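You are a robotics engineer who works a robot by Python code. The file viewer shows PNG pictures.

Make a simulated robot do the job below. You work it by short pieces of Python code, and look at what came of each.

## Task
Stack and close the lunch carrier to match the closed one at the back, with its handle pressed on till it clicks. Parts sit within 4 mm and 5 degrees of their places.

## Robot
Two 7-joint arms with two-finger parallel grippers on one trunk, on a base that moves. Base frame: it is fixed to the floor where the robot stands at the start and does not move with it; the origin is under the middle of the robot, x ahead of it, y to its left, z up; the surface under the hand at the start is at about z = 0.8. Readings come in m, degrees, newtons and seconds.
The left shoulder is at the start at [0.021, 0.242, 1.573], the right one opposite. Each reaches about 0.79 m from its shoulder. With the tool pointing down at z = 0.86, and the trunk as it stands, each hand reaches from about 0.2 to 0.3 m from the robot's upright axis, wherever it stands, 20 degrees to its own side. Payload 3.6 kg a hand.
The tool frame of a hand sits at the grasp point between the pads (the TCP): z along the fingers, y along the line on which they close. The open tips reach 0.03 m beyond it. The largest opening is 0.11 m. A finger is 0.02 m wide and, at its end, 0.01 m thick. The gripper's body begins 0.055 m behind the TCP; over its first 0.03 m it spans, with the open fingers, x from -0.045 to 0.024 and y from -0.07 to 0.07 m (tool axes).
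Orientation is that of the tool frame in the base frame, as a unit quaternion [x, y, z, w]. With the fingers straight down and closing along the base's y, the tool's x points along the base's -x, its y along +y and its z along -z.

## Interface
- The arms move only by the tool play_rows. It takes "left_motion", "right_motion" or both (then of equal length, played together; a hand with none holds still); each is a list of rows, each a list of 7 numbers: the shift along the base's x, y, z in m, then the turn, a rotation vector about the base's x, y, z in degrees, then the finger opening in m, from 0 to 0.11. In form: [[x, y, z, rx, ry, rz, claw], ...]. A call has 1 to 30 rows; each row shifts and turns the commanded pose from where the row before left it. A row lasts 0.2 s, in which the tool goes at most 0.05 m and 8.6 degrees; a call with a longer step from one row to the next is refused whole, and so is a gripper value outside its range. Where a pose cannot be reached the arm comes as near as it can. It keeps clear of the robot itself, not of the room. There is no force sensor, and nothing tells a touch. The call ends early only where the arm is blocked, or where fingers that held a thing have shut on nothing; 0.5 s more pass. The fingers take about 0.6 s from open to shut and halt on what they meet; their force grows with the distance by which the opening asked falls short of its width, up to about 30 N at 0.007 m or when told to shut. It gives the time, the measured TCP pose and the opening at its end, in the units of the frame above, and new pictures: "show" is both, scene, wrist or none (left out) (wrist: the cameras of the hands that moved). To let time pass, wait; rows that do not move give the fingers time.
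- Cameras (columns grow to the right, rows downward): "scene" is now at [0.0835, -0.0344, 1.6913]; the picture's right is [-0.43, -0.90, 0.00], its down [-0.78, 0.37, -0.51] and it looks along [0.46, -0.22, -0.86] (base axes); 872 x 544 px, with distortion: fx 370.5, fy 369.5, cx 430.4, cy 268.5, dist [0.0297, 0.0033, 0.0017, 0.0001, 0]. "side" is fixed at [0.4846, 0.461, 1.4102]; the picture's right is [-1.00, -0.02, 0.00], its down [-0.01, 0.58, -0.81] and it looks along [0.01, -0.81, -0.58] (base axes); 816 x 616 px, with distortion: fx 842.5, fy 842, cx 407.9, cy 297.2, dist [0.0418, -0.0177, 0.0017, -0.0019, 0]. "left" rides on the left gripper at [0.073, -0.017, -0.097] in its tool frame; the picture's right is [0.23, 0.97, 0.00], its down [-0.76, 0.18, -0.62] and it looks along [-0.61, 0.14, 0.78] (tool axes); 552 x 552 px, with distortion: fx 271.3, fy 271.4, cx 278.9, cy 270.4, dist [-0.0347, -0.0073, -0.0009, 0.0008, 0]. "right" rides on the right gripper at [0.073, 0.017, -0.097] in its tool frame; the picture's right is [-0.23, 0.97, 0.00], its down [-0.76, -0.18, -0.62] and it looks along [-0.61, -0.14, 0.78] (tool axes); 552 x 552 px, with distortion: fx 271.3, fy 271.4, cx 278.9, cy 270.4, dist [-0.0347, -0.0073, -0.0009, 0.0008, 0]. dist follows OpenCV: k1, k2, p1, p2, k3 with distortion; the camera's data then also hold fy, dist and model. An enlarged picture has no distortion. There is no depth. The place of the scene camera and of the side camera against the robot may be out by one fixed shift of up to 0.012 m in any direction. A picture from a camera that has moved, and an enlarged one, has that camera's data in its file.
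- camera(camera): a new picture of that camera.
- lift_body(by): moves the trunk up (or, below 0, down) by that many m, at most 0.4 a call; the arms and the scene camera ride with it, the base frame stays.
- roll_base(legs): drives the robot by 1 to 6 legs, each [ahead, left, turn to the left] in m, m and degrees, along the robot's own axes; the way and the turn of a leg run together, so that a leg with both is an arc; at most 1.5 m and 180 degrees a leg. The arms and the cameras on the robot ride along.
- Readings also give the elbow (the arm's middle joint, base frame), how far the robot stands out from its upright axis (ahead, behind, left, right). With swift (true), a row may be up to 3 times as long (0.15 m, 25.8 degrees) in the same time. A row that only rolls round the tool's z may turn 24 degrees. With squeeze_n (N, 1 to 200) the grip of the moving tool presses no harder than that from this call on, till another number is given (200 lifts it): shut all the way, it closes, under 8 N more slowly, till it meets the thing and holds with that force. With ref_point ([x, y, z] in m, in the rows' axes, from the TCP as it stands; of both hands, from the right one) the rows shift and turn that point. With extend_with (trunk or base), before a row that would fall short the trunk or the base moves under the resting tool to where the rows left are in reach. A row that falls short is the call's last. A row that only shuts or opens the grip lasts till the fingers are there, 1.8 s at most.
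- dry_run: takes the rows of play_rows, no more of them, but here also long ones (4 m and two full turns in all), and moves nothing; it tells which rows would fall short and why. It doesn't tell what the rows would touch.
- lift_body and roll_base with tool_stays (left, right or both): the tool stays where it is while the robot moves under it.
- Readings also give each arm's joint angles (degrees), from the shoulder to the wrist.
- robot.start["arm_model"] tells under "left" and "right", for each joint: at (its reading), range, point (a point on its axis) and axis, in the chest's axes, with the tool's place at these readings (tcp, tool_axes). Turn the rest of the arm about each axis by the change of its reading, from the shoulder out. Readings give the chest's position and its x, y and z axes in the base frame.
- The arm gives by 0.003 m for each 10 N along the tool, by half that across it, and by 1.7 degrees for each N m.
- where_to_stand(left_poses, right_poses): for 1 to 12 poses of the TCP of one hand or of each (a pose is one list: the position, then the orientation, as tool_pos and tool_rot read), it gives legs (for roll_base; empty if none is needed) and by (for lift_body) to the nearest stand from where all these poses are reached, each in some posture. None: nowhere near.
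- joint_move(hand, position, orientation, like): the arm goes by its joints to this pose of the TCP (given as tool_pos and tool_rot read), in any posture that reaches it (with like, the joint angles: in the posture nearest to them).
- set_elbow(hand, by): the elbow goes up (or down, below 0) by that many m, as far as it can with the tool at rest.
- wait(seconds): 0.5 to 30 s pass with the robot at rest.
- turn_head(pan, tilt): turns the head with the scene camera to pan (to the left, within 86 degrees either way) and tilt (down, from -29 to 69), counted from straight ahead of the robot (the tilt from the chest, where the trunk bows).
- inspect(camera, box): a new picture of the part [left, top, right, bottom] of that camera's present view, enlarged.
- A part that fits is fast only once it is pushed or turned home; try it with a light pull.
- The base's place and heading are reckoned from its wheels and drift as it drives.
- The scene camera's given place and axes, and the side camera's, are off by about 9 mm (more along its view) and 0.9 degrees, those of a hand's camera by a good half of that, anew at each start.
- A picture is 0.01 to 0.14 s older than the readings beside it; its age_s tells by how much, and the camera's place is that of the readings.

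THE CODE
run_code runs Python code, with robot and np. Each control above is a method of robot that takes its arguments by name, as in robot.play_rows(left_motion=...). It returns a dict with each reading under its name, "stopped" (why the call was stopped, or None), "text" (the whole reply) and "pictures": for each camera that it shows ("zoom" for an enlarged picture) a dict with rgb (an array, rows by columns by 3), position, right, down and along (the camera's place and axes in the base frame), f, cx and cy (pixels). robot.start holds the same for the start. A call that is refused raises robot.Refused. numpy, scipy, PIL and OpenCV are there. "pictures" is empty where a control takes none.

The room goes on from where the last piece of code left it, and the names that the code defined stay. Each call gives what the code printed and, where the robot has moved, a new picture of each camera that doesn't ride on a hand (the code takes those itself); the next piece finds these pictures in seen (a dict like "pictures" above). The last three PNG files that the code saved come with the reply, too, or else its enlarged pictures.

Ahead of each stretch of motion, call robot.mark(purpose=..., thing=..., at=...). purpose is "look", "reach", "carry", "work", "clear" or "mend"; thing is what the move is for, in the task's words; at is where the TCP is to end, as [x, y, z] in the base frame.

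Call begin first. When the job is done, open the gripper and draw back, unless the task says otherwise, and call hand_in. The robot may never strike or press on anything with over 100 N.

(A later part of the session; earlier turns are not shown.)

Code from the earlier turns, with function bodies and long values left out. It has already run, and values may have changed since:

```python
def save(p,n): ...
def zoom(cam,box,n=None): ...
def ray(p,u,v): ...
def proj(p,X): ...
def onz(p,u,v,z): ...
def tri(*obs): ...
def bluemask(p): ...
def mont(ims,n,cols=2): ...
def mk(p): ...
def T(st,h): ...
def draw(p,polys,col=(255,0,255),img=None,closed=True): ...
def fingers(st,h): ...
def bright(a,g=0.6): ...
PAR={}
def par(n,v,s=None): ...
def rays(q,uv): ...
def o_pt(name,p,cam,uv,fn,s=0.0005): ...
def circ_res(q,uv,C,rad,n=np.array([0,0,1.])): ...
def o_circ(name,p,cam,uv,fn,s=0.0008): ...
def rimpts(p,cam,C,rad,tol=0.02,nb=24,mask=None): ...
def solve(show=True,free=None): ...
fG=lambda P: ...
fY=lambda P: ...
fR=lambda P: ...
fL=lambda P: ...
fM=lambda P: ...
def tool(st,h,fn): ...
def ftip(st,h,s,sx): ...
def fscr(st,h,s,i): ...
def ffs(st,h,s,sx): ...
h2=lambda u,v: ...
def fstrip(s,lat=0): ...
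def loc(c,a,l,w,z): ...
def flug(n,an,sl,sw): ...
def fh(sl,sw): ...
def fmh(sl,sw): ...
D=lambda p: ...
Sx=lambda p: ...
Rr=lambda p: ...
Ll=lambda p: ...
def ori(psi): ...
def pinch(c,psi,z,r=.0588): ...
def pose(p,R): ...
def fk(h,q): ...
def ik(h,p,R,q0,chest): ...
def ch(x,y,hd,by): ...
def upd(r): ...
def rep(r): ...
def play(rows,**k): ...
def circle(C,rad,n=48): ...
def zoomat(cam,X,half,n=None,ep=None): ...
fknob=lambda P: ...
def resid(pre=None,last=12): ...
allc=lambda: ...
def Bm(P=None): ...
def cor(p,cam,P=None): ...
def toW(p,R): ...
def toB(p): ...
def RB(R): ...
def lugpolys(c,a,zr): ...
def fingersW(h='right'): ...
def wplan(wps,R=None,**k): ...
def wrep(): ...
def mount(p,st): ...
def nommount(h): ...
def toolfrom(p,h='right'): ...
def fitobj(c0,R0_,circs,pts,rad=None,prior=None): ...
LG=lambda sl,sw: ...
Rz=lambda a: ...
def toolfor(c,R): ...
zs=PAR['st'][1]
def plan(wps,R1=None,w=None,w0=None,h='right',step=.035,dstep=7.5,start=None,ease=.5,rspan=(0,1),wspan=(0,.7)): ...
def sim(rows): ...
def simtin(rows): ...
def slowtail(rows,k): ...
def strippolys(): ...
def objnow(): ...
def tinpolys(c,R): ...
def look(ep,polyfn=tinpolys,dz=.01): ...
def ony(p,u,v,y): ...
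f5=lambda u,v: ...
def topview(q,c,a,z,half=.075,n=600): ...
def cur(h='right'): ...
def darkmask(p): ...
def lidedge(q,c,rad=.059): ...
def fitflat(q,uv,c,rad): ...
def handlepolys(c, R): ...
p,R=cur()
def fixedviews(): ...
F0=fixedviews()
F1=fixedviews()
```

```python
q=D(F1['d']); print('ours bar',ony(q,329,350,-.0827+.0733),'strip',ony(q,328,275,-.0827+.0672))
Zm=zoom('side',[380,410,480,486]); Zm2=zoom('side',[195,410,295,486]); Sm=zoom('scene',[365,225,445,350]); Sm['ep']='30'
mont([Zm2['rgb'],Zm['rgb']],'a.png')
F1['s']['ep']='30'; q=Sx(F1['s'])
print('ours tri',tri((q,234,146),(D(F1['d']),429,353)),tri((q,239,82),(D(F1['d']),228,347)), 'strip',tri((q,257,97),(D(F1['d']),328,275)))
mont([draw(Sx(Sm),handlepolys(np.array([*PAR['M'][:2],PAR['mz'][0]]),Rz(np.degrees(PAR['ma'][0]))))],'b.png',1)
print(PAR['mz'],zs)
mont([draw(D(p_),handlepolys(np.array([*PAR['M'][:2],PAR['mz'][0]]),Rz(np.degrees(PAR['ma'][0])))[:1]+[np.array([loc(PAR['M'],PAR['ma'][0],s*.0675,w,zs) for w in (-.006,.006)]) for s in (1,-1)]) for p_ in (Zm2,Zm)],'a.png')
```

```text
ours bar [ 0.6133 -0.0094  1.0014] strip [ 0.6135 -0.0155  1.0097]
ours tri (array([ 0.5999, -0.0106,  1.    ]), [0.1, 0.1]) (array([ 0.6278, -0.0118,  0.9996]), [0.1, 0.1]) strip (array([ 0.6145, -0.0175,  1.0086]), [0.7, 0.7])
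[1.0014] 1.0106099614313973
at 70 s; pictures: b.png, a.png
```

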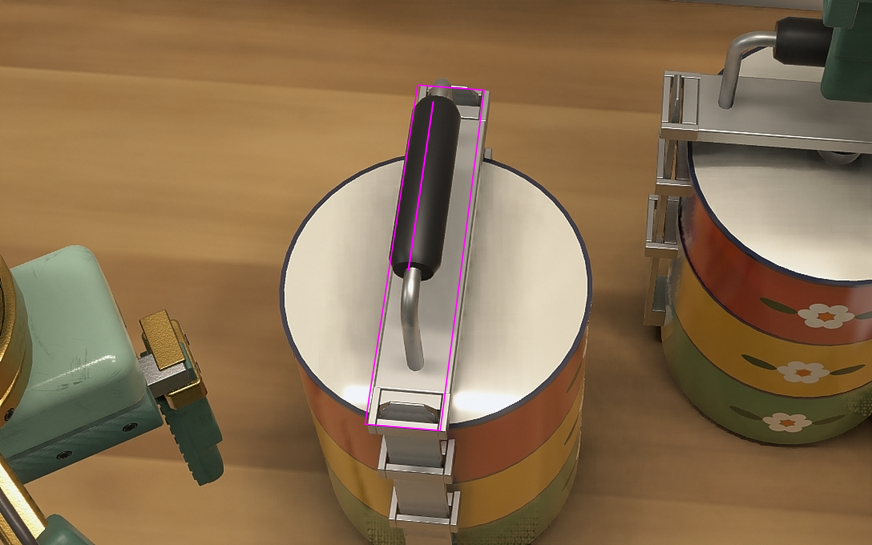

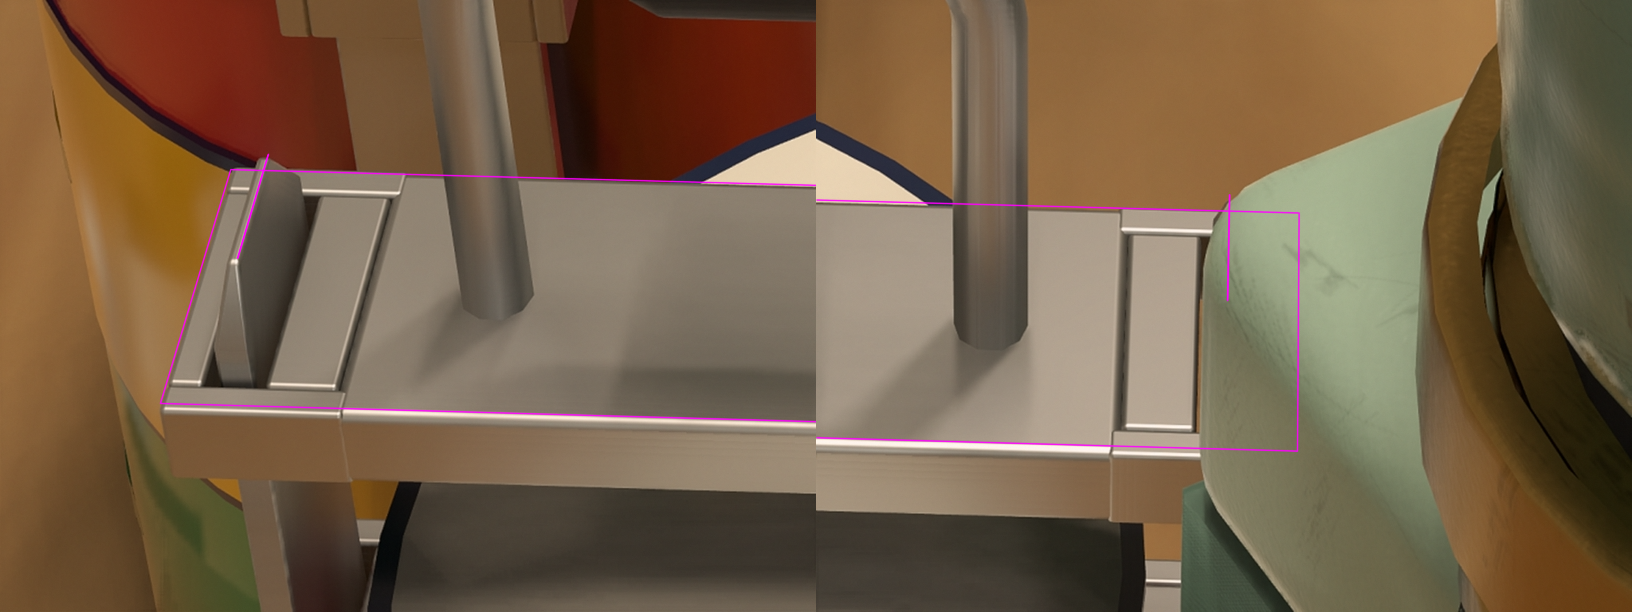

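```python
p,R=cur()
robot.mark(purpose='work',thing='handle of the lunch carrier',at=[float(x) for x in p+[0,0,.005]])
r=play([[0,0,.004,0,0,0,0],[0,0,.0035,0,0,0,0],[0,0,.003,0,0,0,0],[0,0,.002,0,0,0,0]]); wrep()
F2=fixedviews()
mont([F1['d']['rgb'],F2['d']['rgb'],F1['s']['rgb'],F2['s']['rgb']],'a.png'); mont([F1['r']['rgb'],F2['r']['rgb']],'b.png')
```

```text
stopped None t 71.4 R [0.611, -0.0714, 1.0651] ypr [89.84 -0.08  2.84] w 0.0171 q [13.3, 28.3, -11.1, 111.1, 146.4, 158.6, 73.8] chest [0.1533, 0.0011, 1.4223]
world [ 0.6118 -0.0782  1.0653] [89.05 -0.1   2.9 ]
at 71 s; pictures: scene, side, a.png, b.png
```

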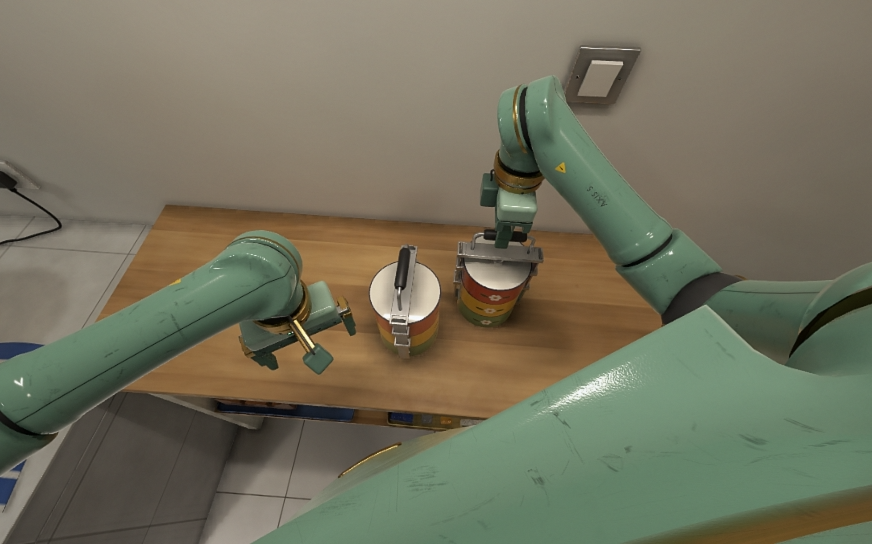

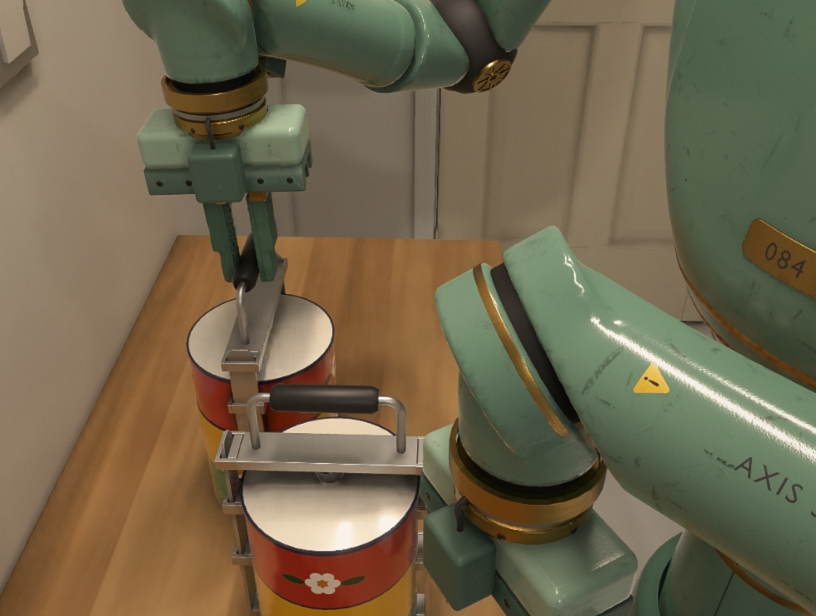

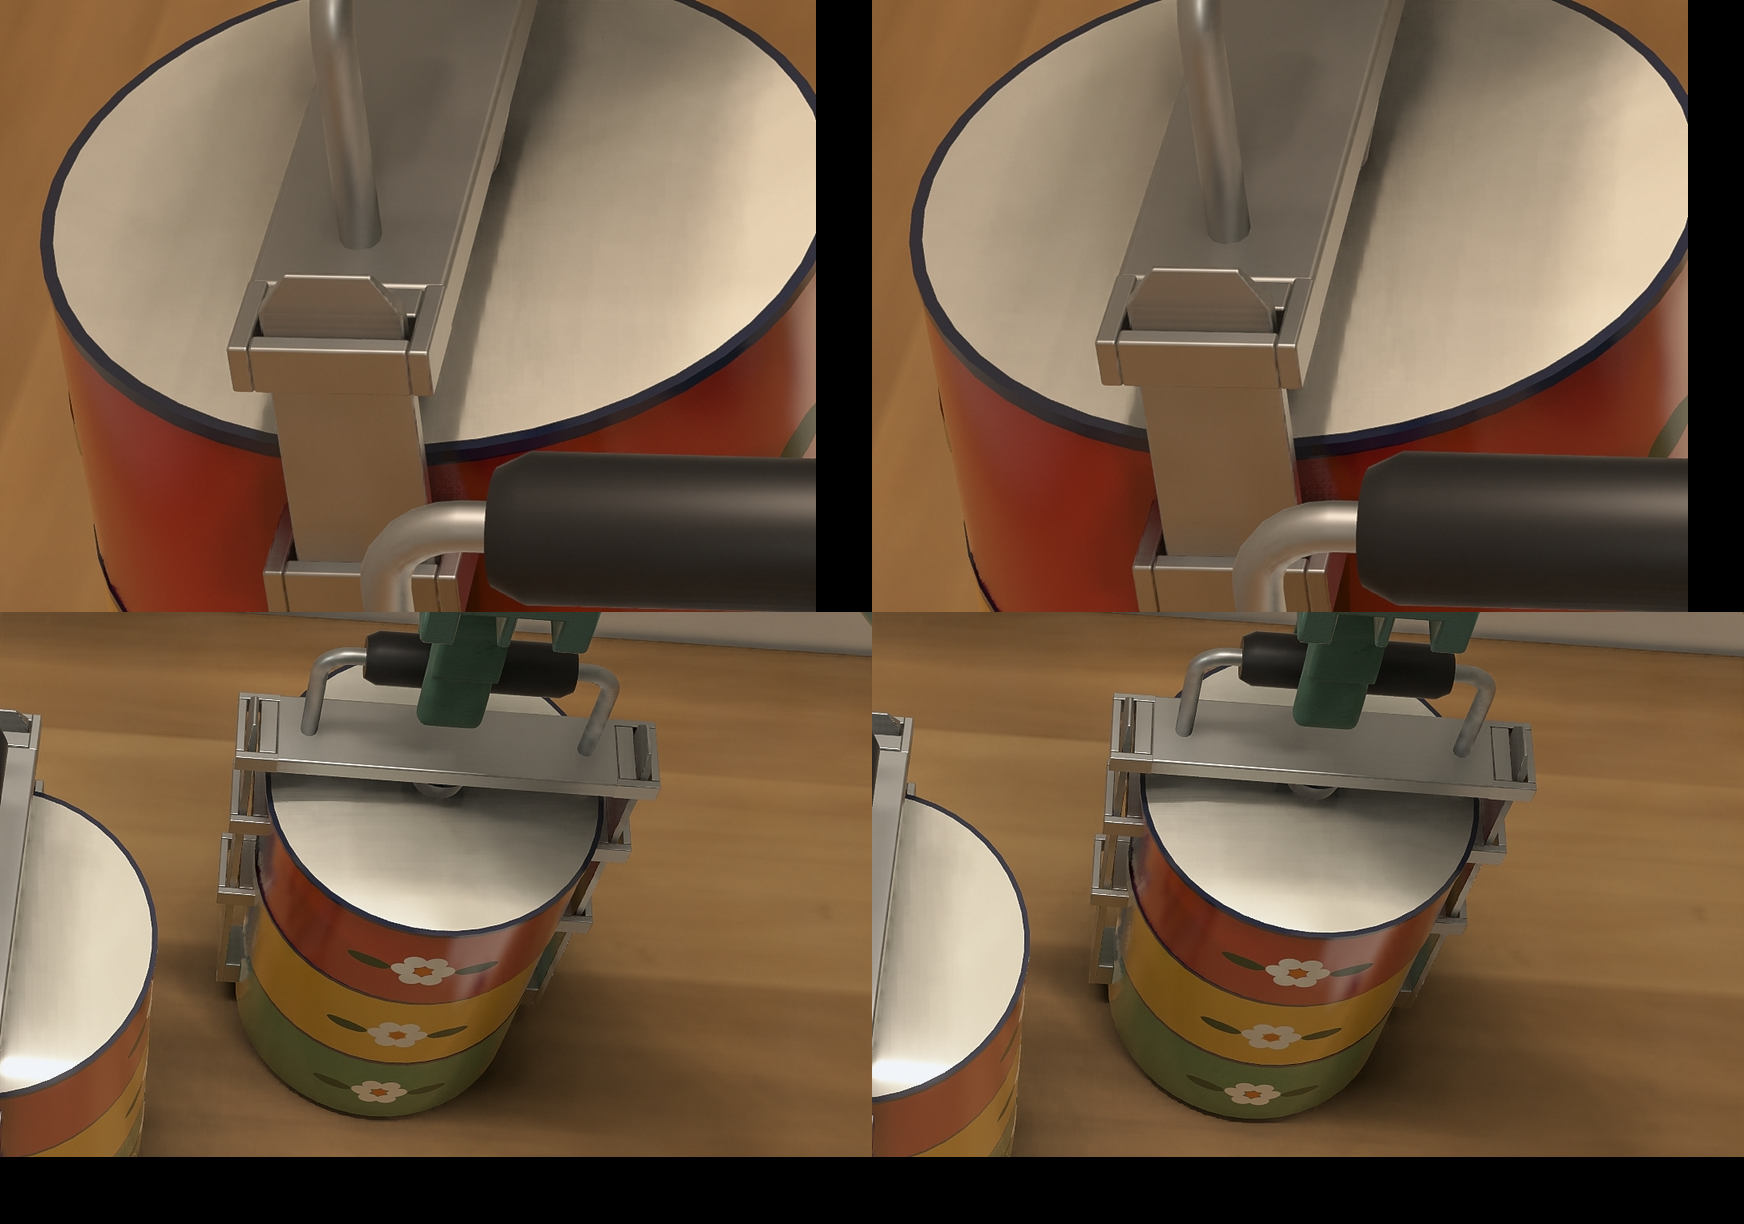

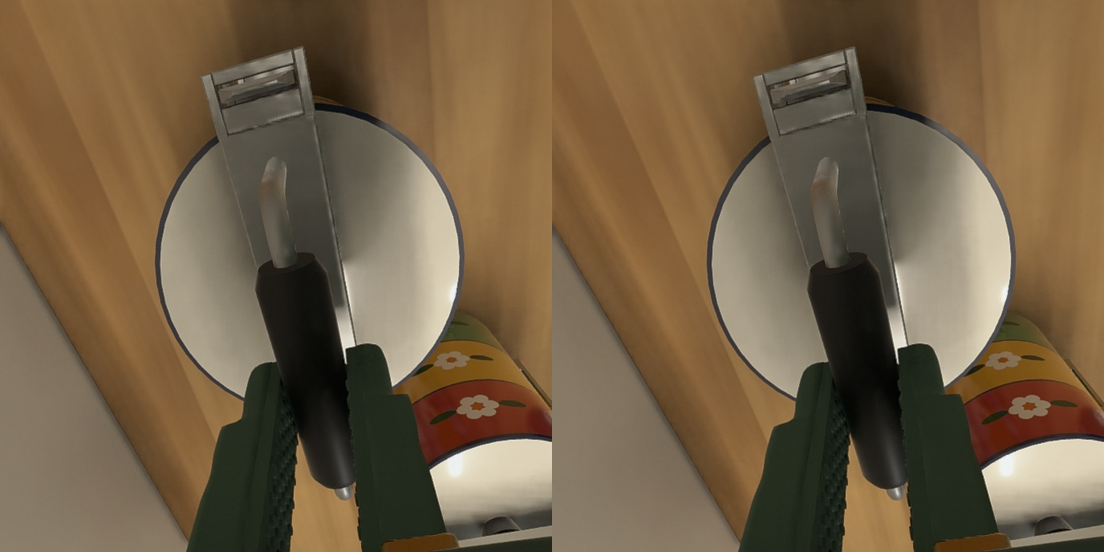

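```python
r=play([[0,.0003,-.0025,0,0,0,0],[0,0,-.0025,0,0,0,0]]); wrep()
end=np.array([.56,-.26,1.08])
robot.mark(purpose='clear',thing='handle of the lunch carrier',at=[float(x) for x in toB(end)])
r=play([[0,0,0,0,0,0,.06]])
p,R=toW(*cur())
rows=wplan([p+[0,-.025,.02],p+[-.002,-.09,.025],end],ori(80),w=.08,w0=.06,step=.03,rspan=(.1,1))
dr=robot.dry_run(right_motion=rows)['text']; print(len(rows),dr)
if dr.startswith('every'): r=play(rows); wrep()
F3=fixedviews(); Sf=zoom('scene',[355,222,575,362]); Df=zoom('side',[150,230,470,472])
mont([F1['d']['rgb'],F3['d']['rgb'],Sf['rgb'],Df['rgb']],'a.png')
F3['s']['ep']='31'; save(F3['s'],'b.png')
cc=[*PAR['G'],.9716]
for q in (Sx(F3['s']),D(Df)): print('lid',fitflat(q,lidedge(q,cc),cc,.059))
```

```text
stopped None t 72.0 R [0.6108, -0.0711, 1.065] ypr [89.68  0.01  2.92] w 0.0171 q [13.4, 28.2, -11.1, 110.9, 146.3, 158.5, 73.7] chest [0.1533, 0.0031, 1.4215]
world [ 0.6116 -0.0779  1.0653] [88.96 -0.03  2.91]
stopped None t 72.6 R [0.6121, -0.0721, 1.0636] ypr [89.68  0.17  2.75] w 0.0604 q [13.5, 29.0, -11.8, 110.9, 148.6, 156.7, 76.0] chest [0.154, 0.0014, 1.4224]
9 every row is in reach
stopped None t 74.9 R [0.561, -0.2541, 1.0798] ypr [80.67 -0.06  0.25] w 0.08 q [-20.2, 31.7, 27.1, 128.4, 157.6, 152.6, 67.3] chest [0.1539, 0.0012, 1.4229]
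world [ 0.5597 -0.2608  1.0806] [79.92 -0.1   0.21]
lid [ 0.6118 -0.0852  0.0595]
lid [ 0.6118 -0.0834  0.0594]
at 75 s; pictures: scene, side, a.png, b.png
```

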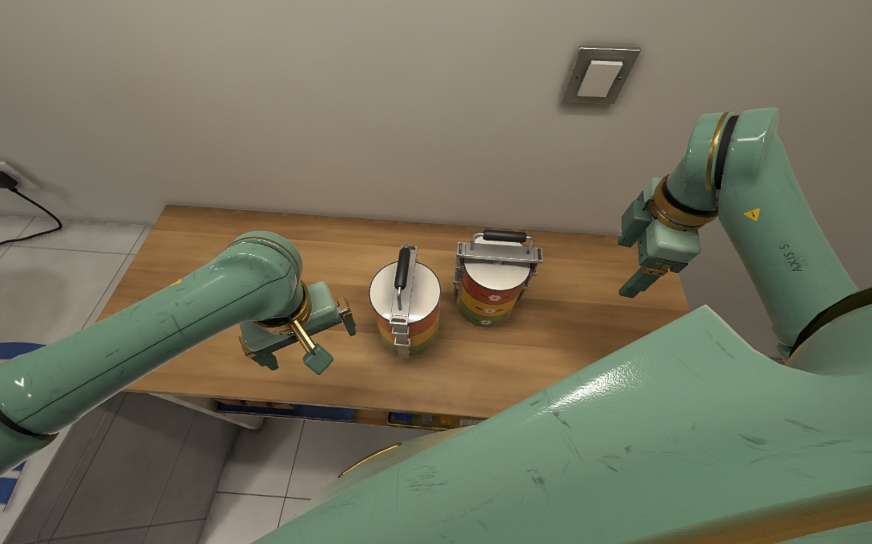

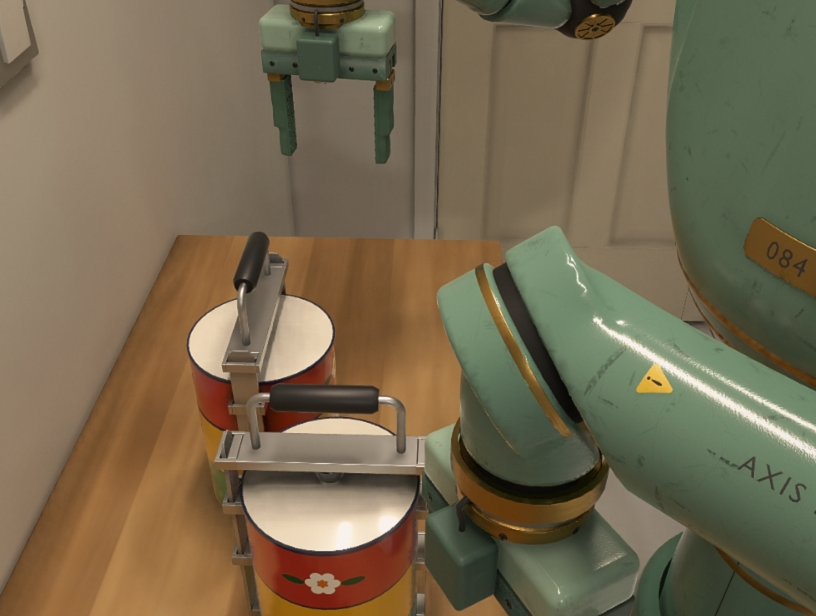

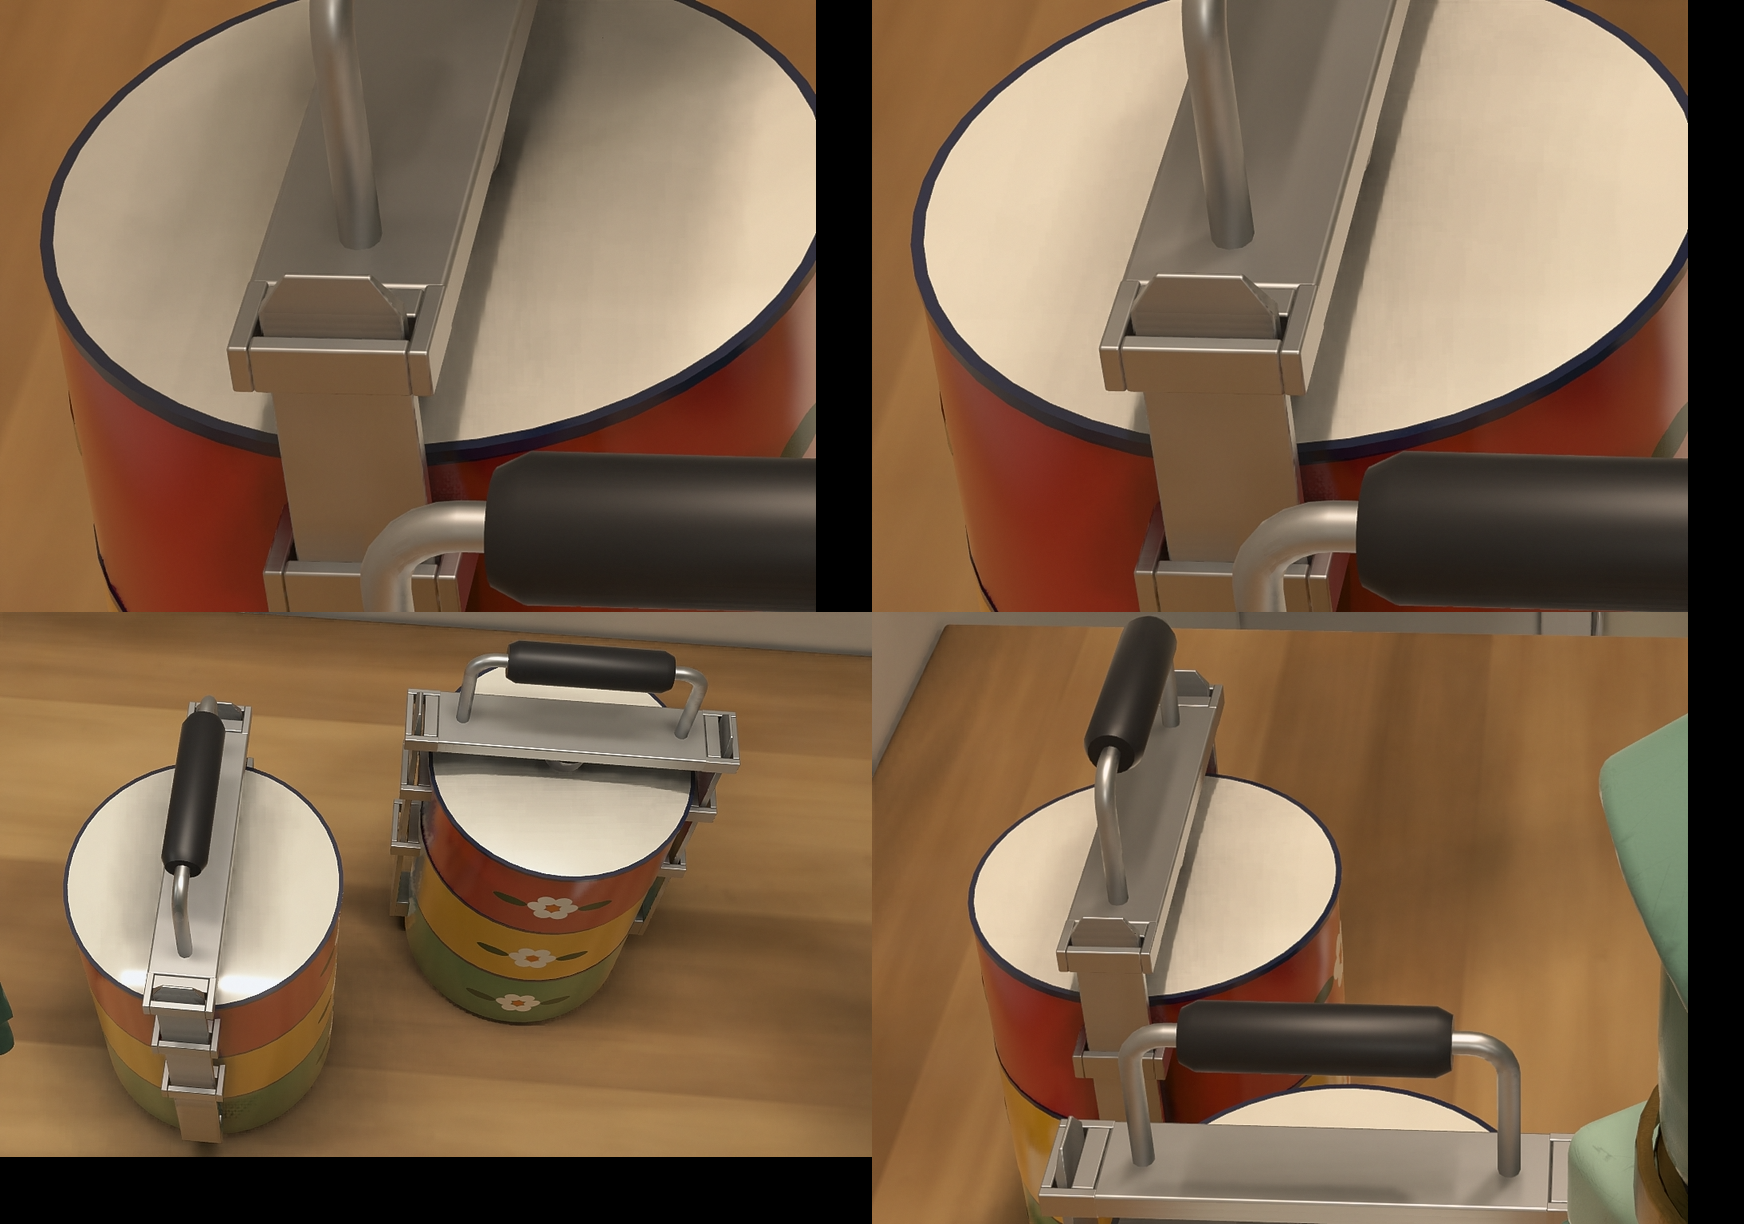

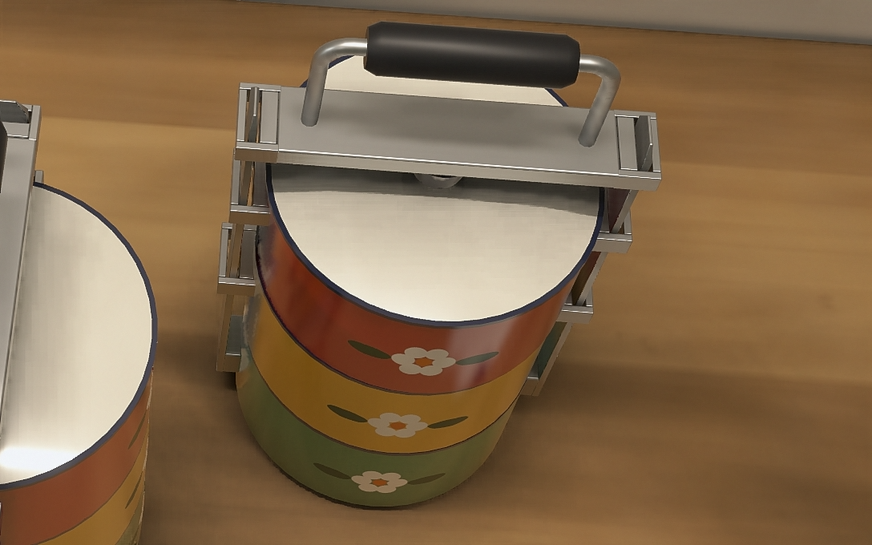

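Request:
hand_in()

```text
Handed in.
```

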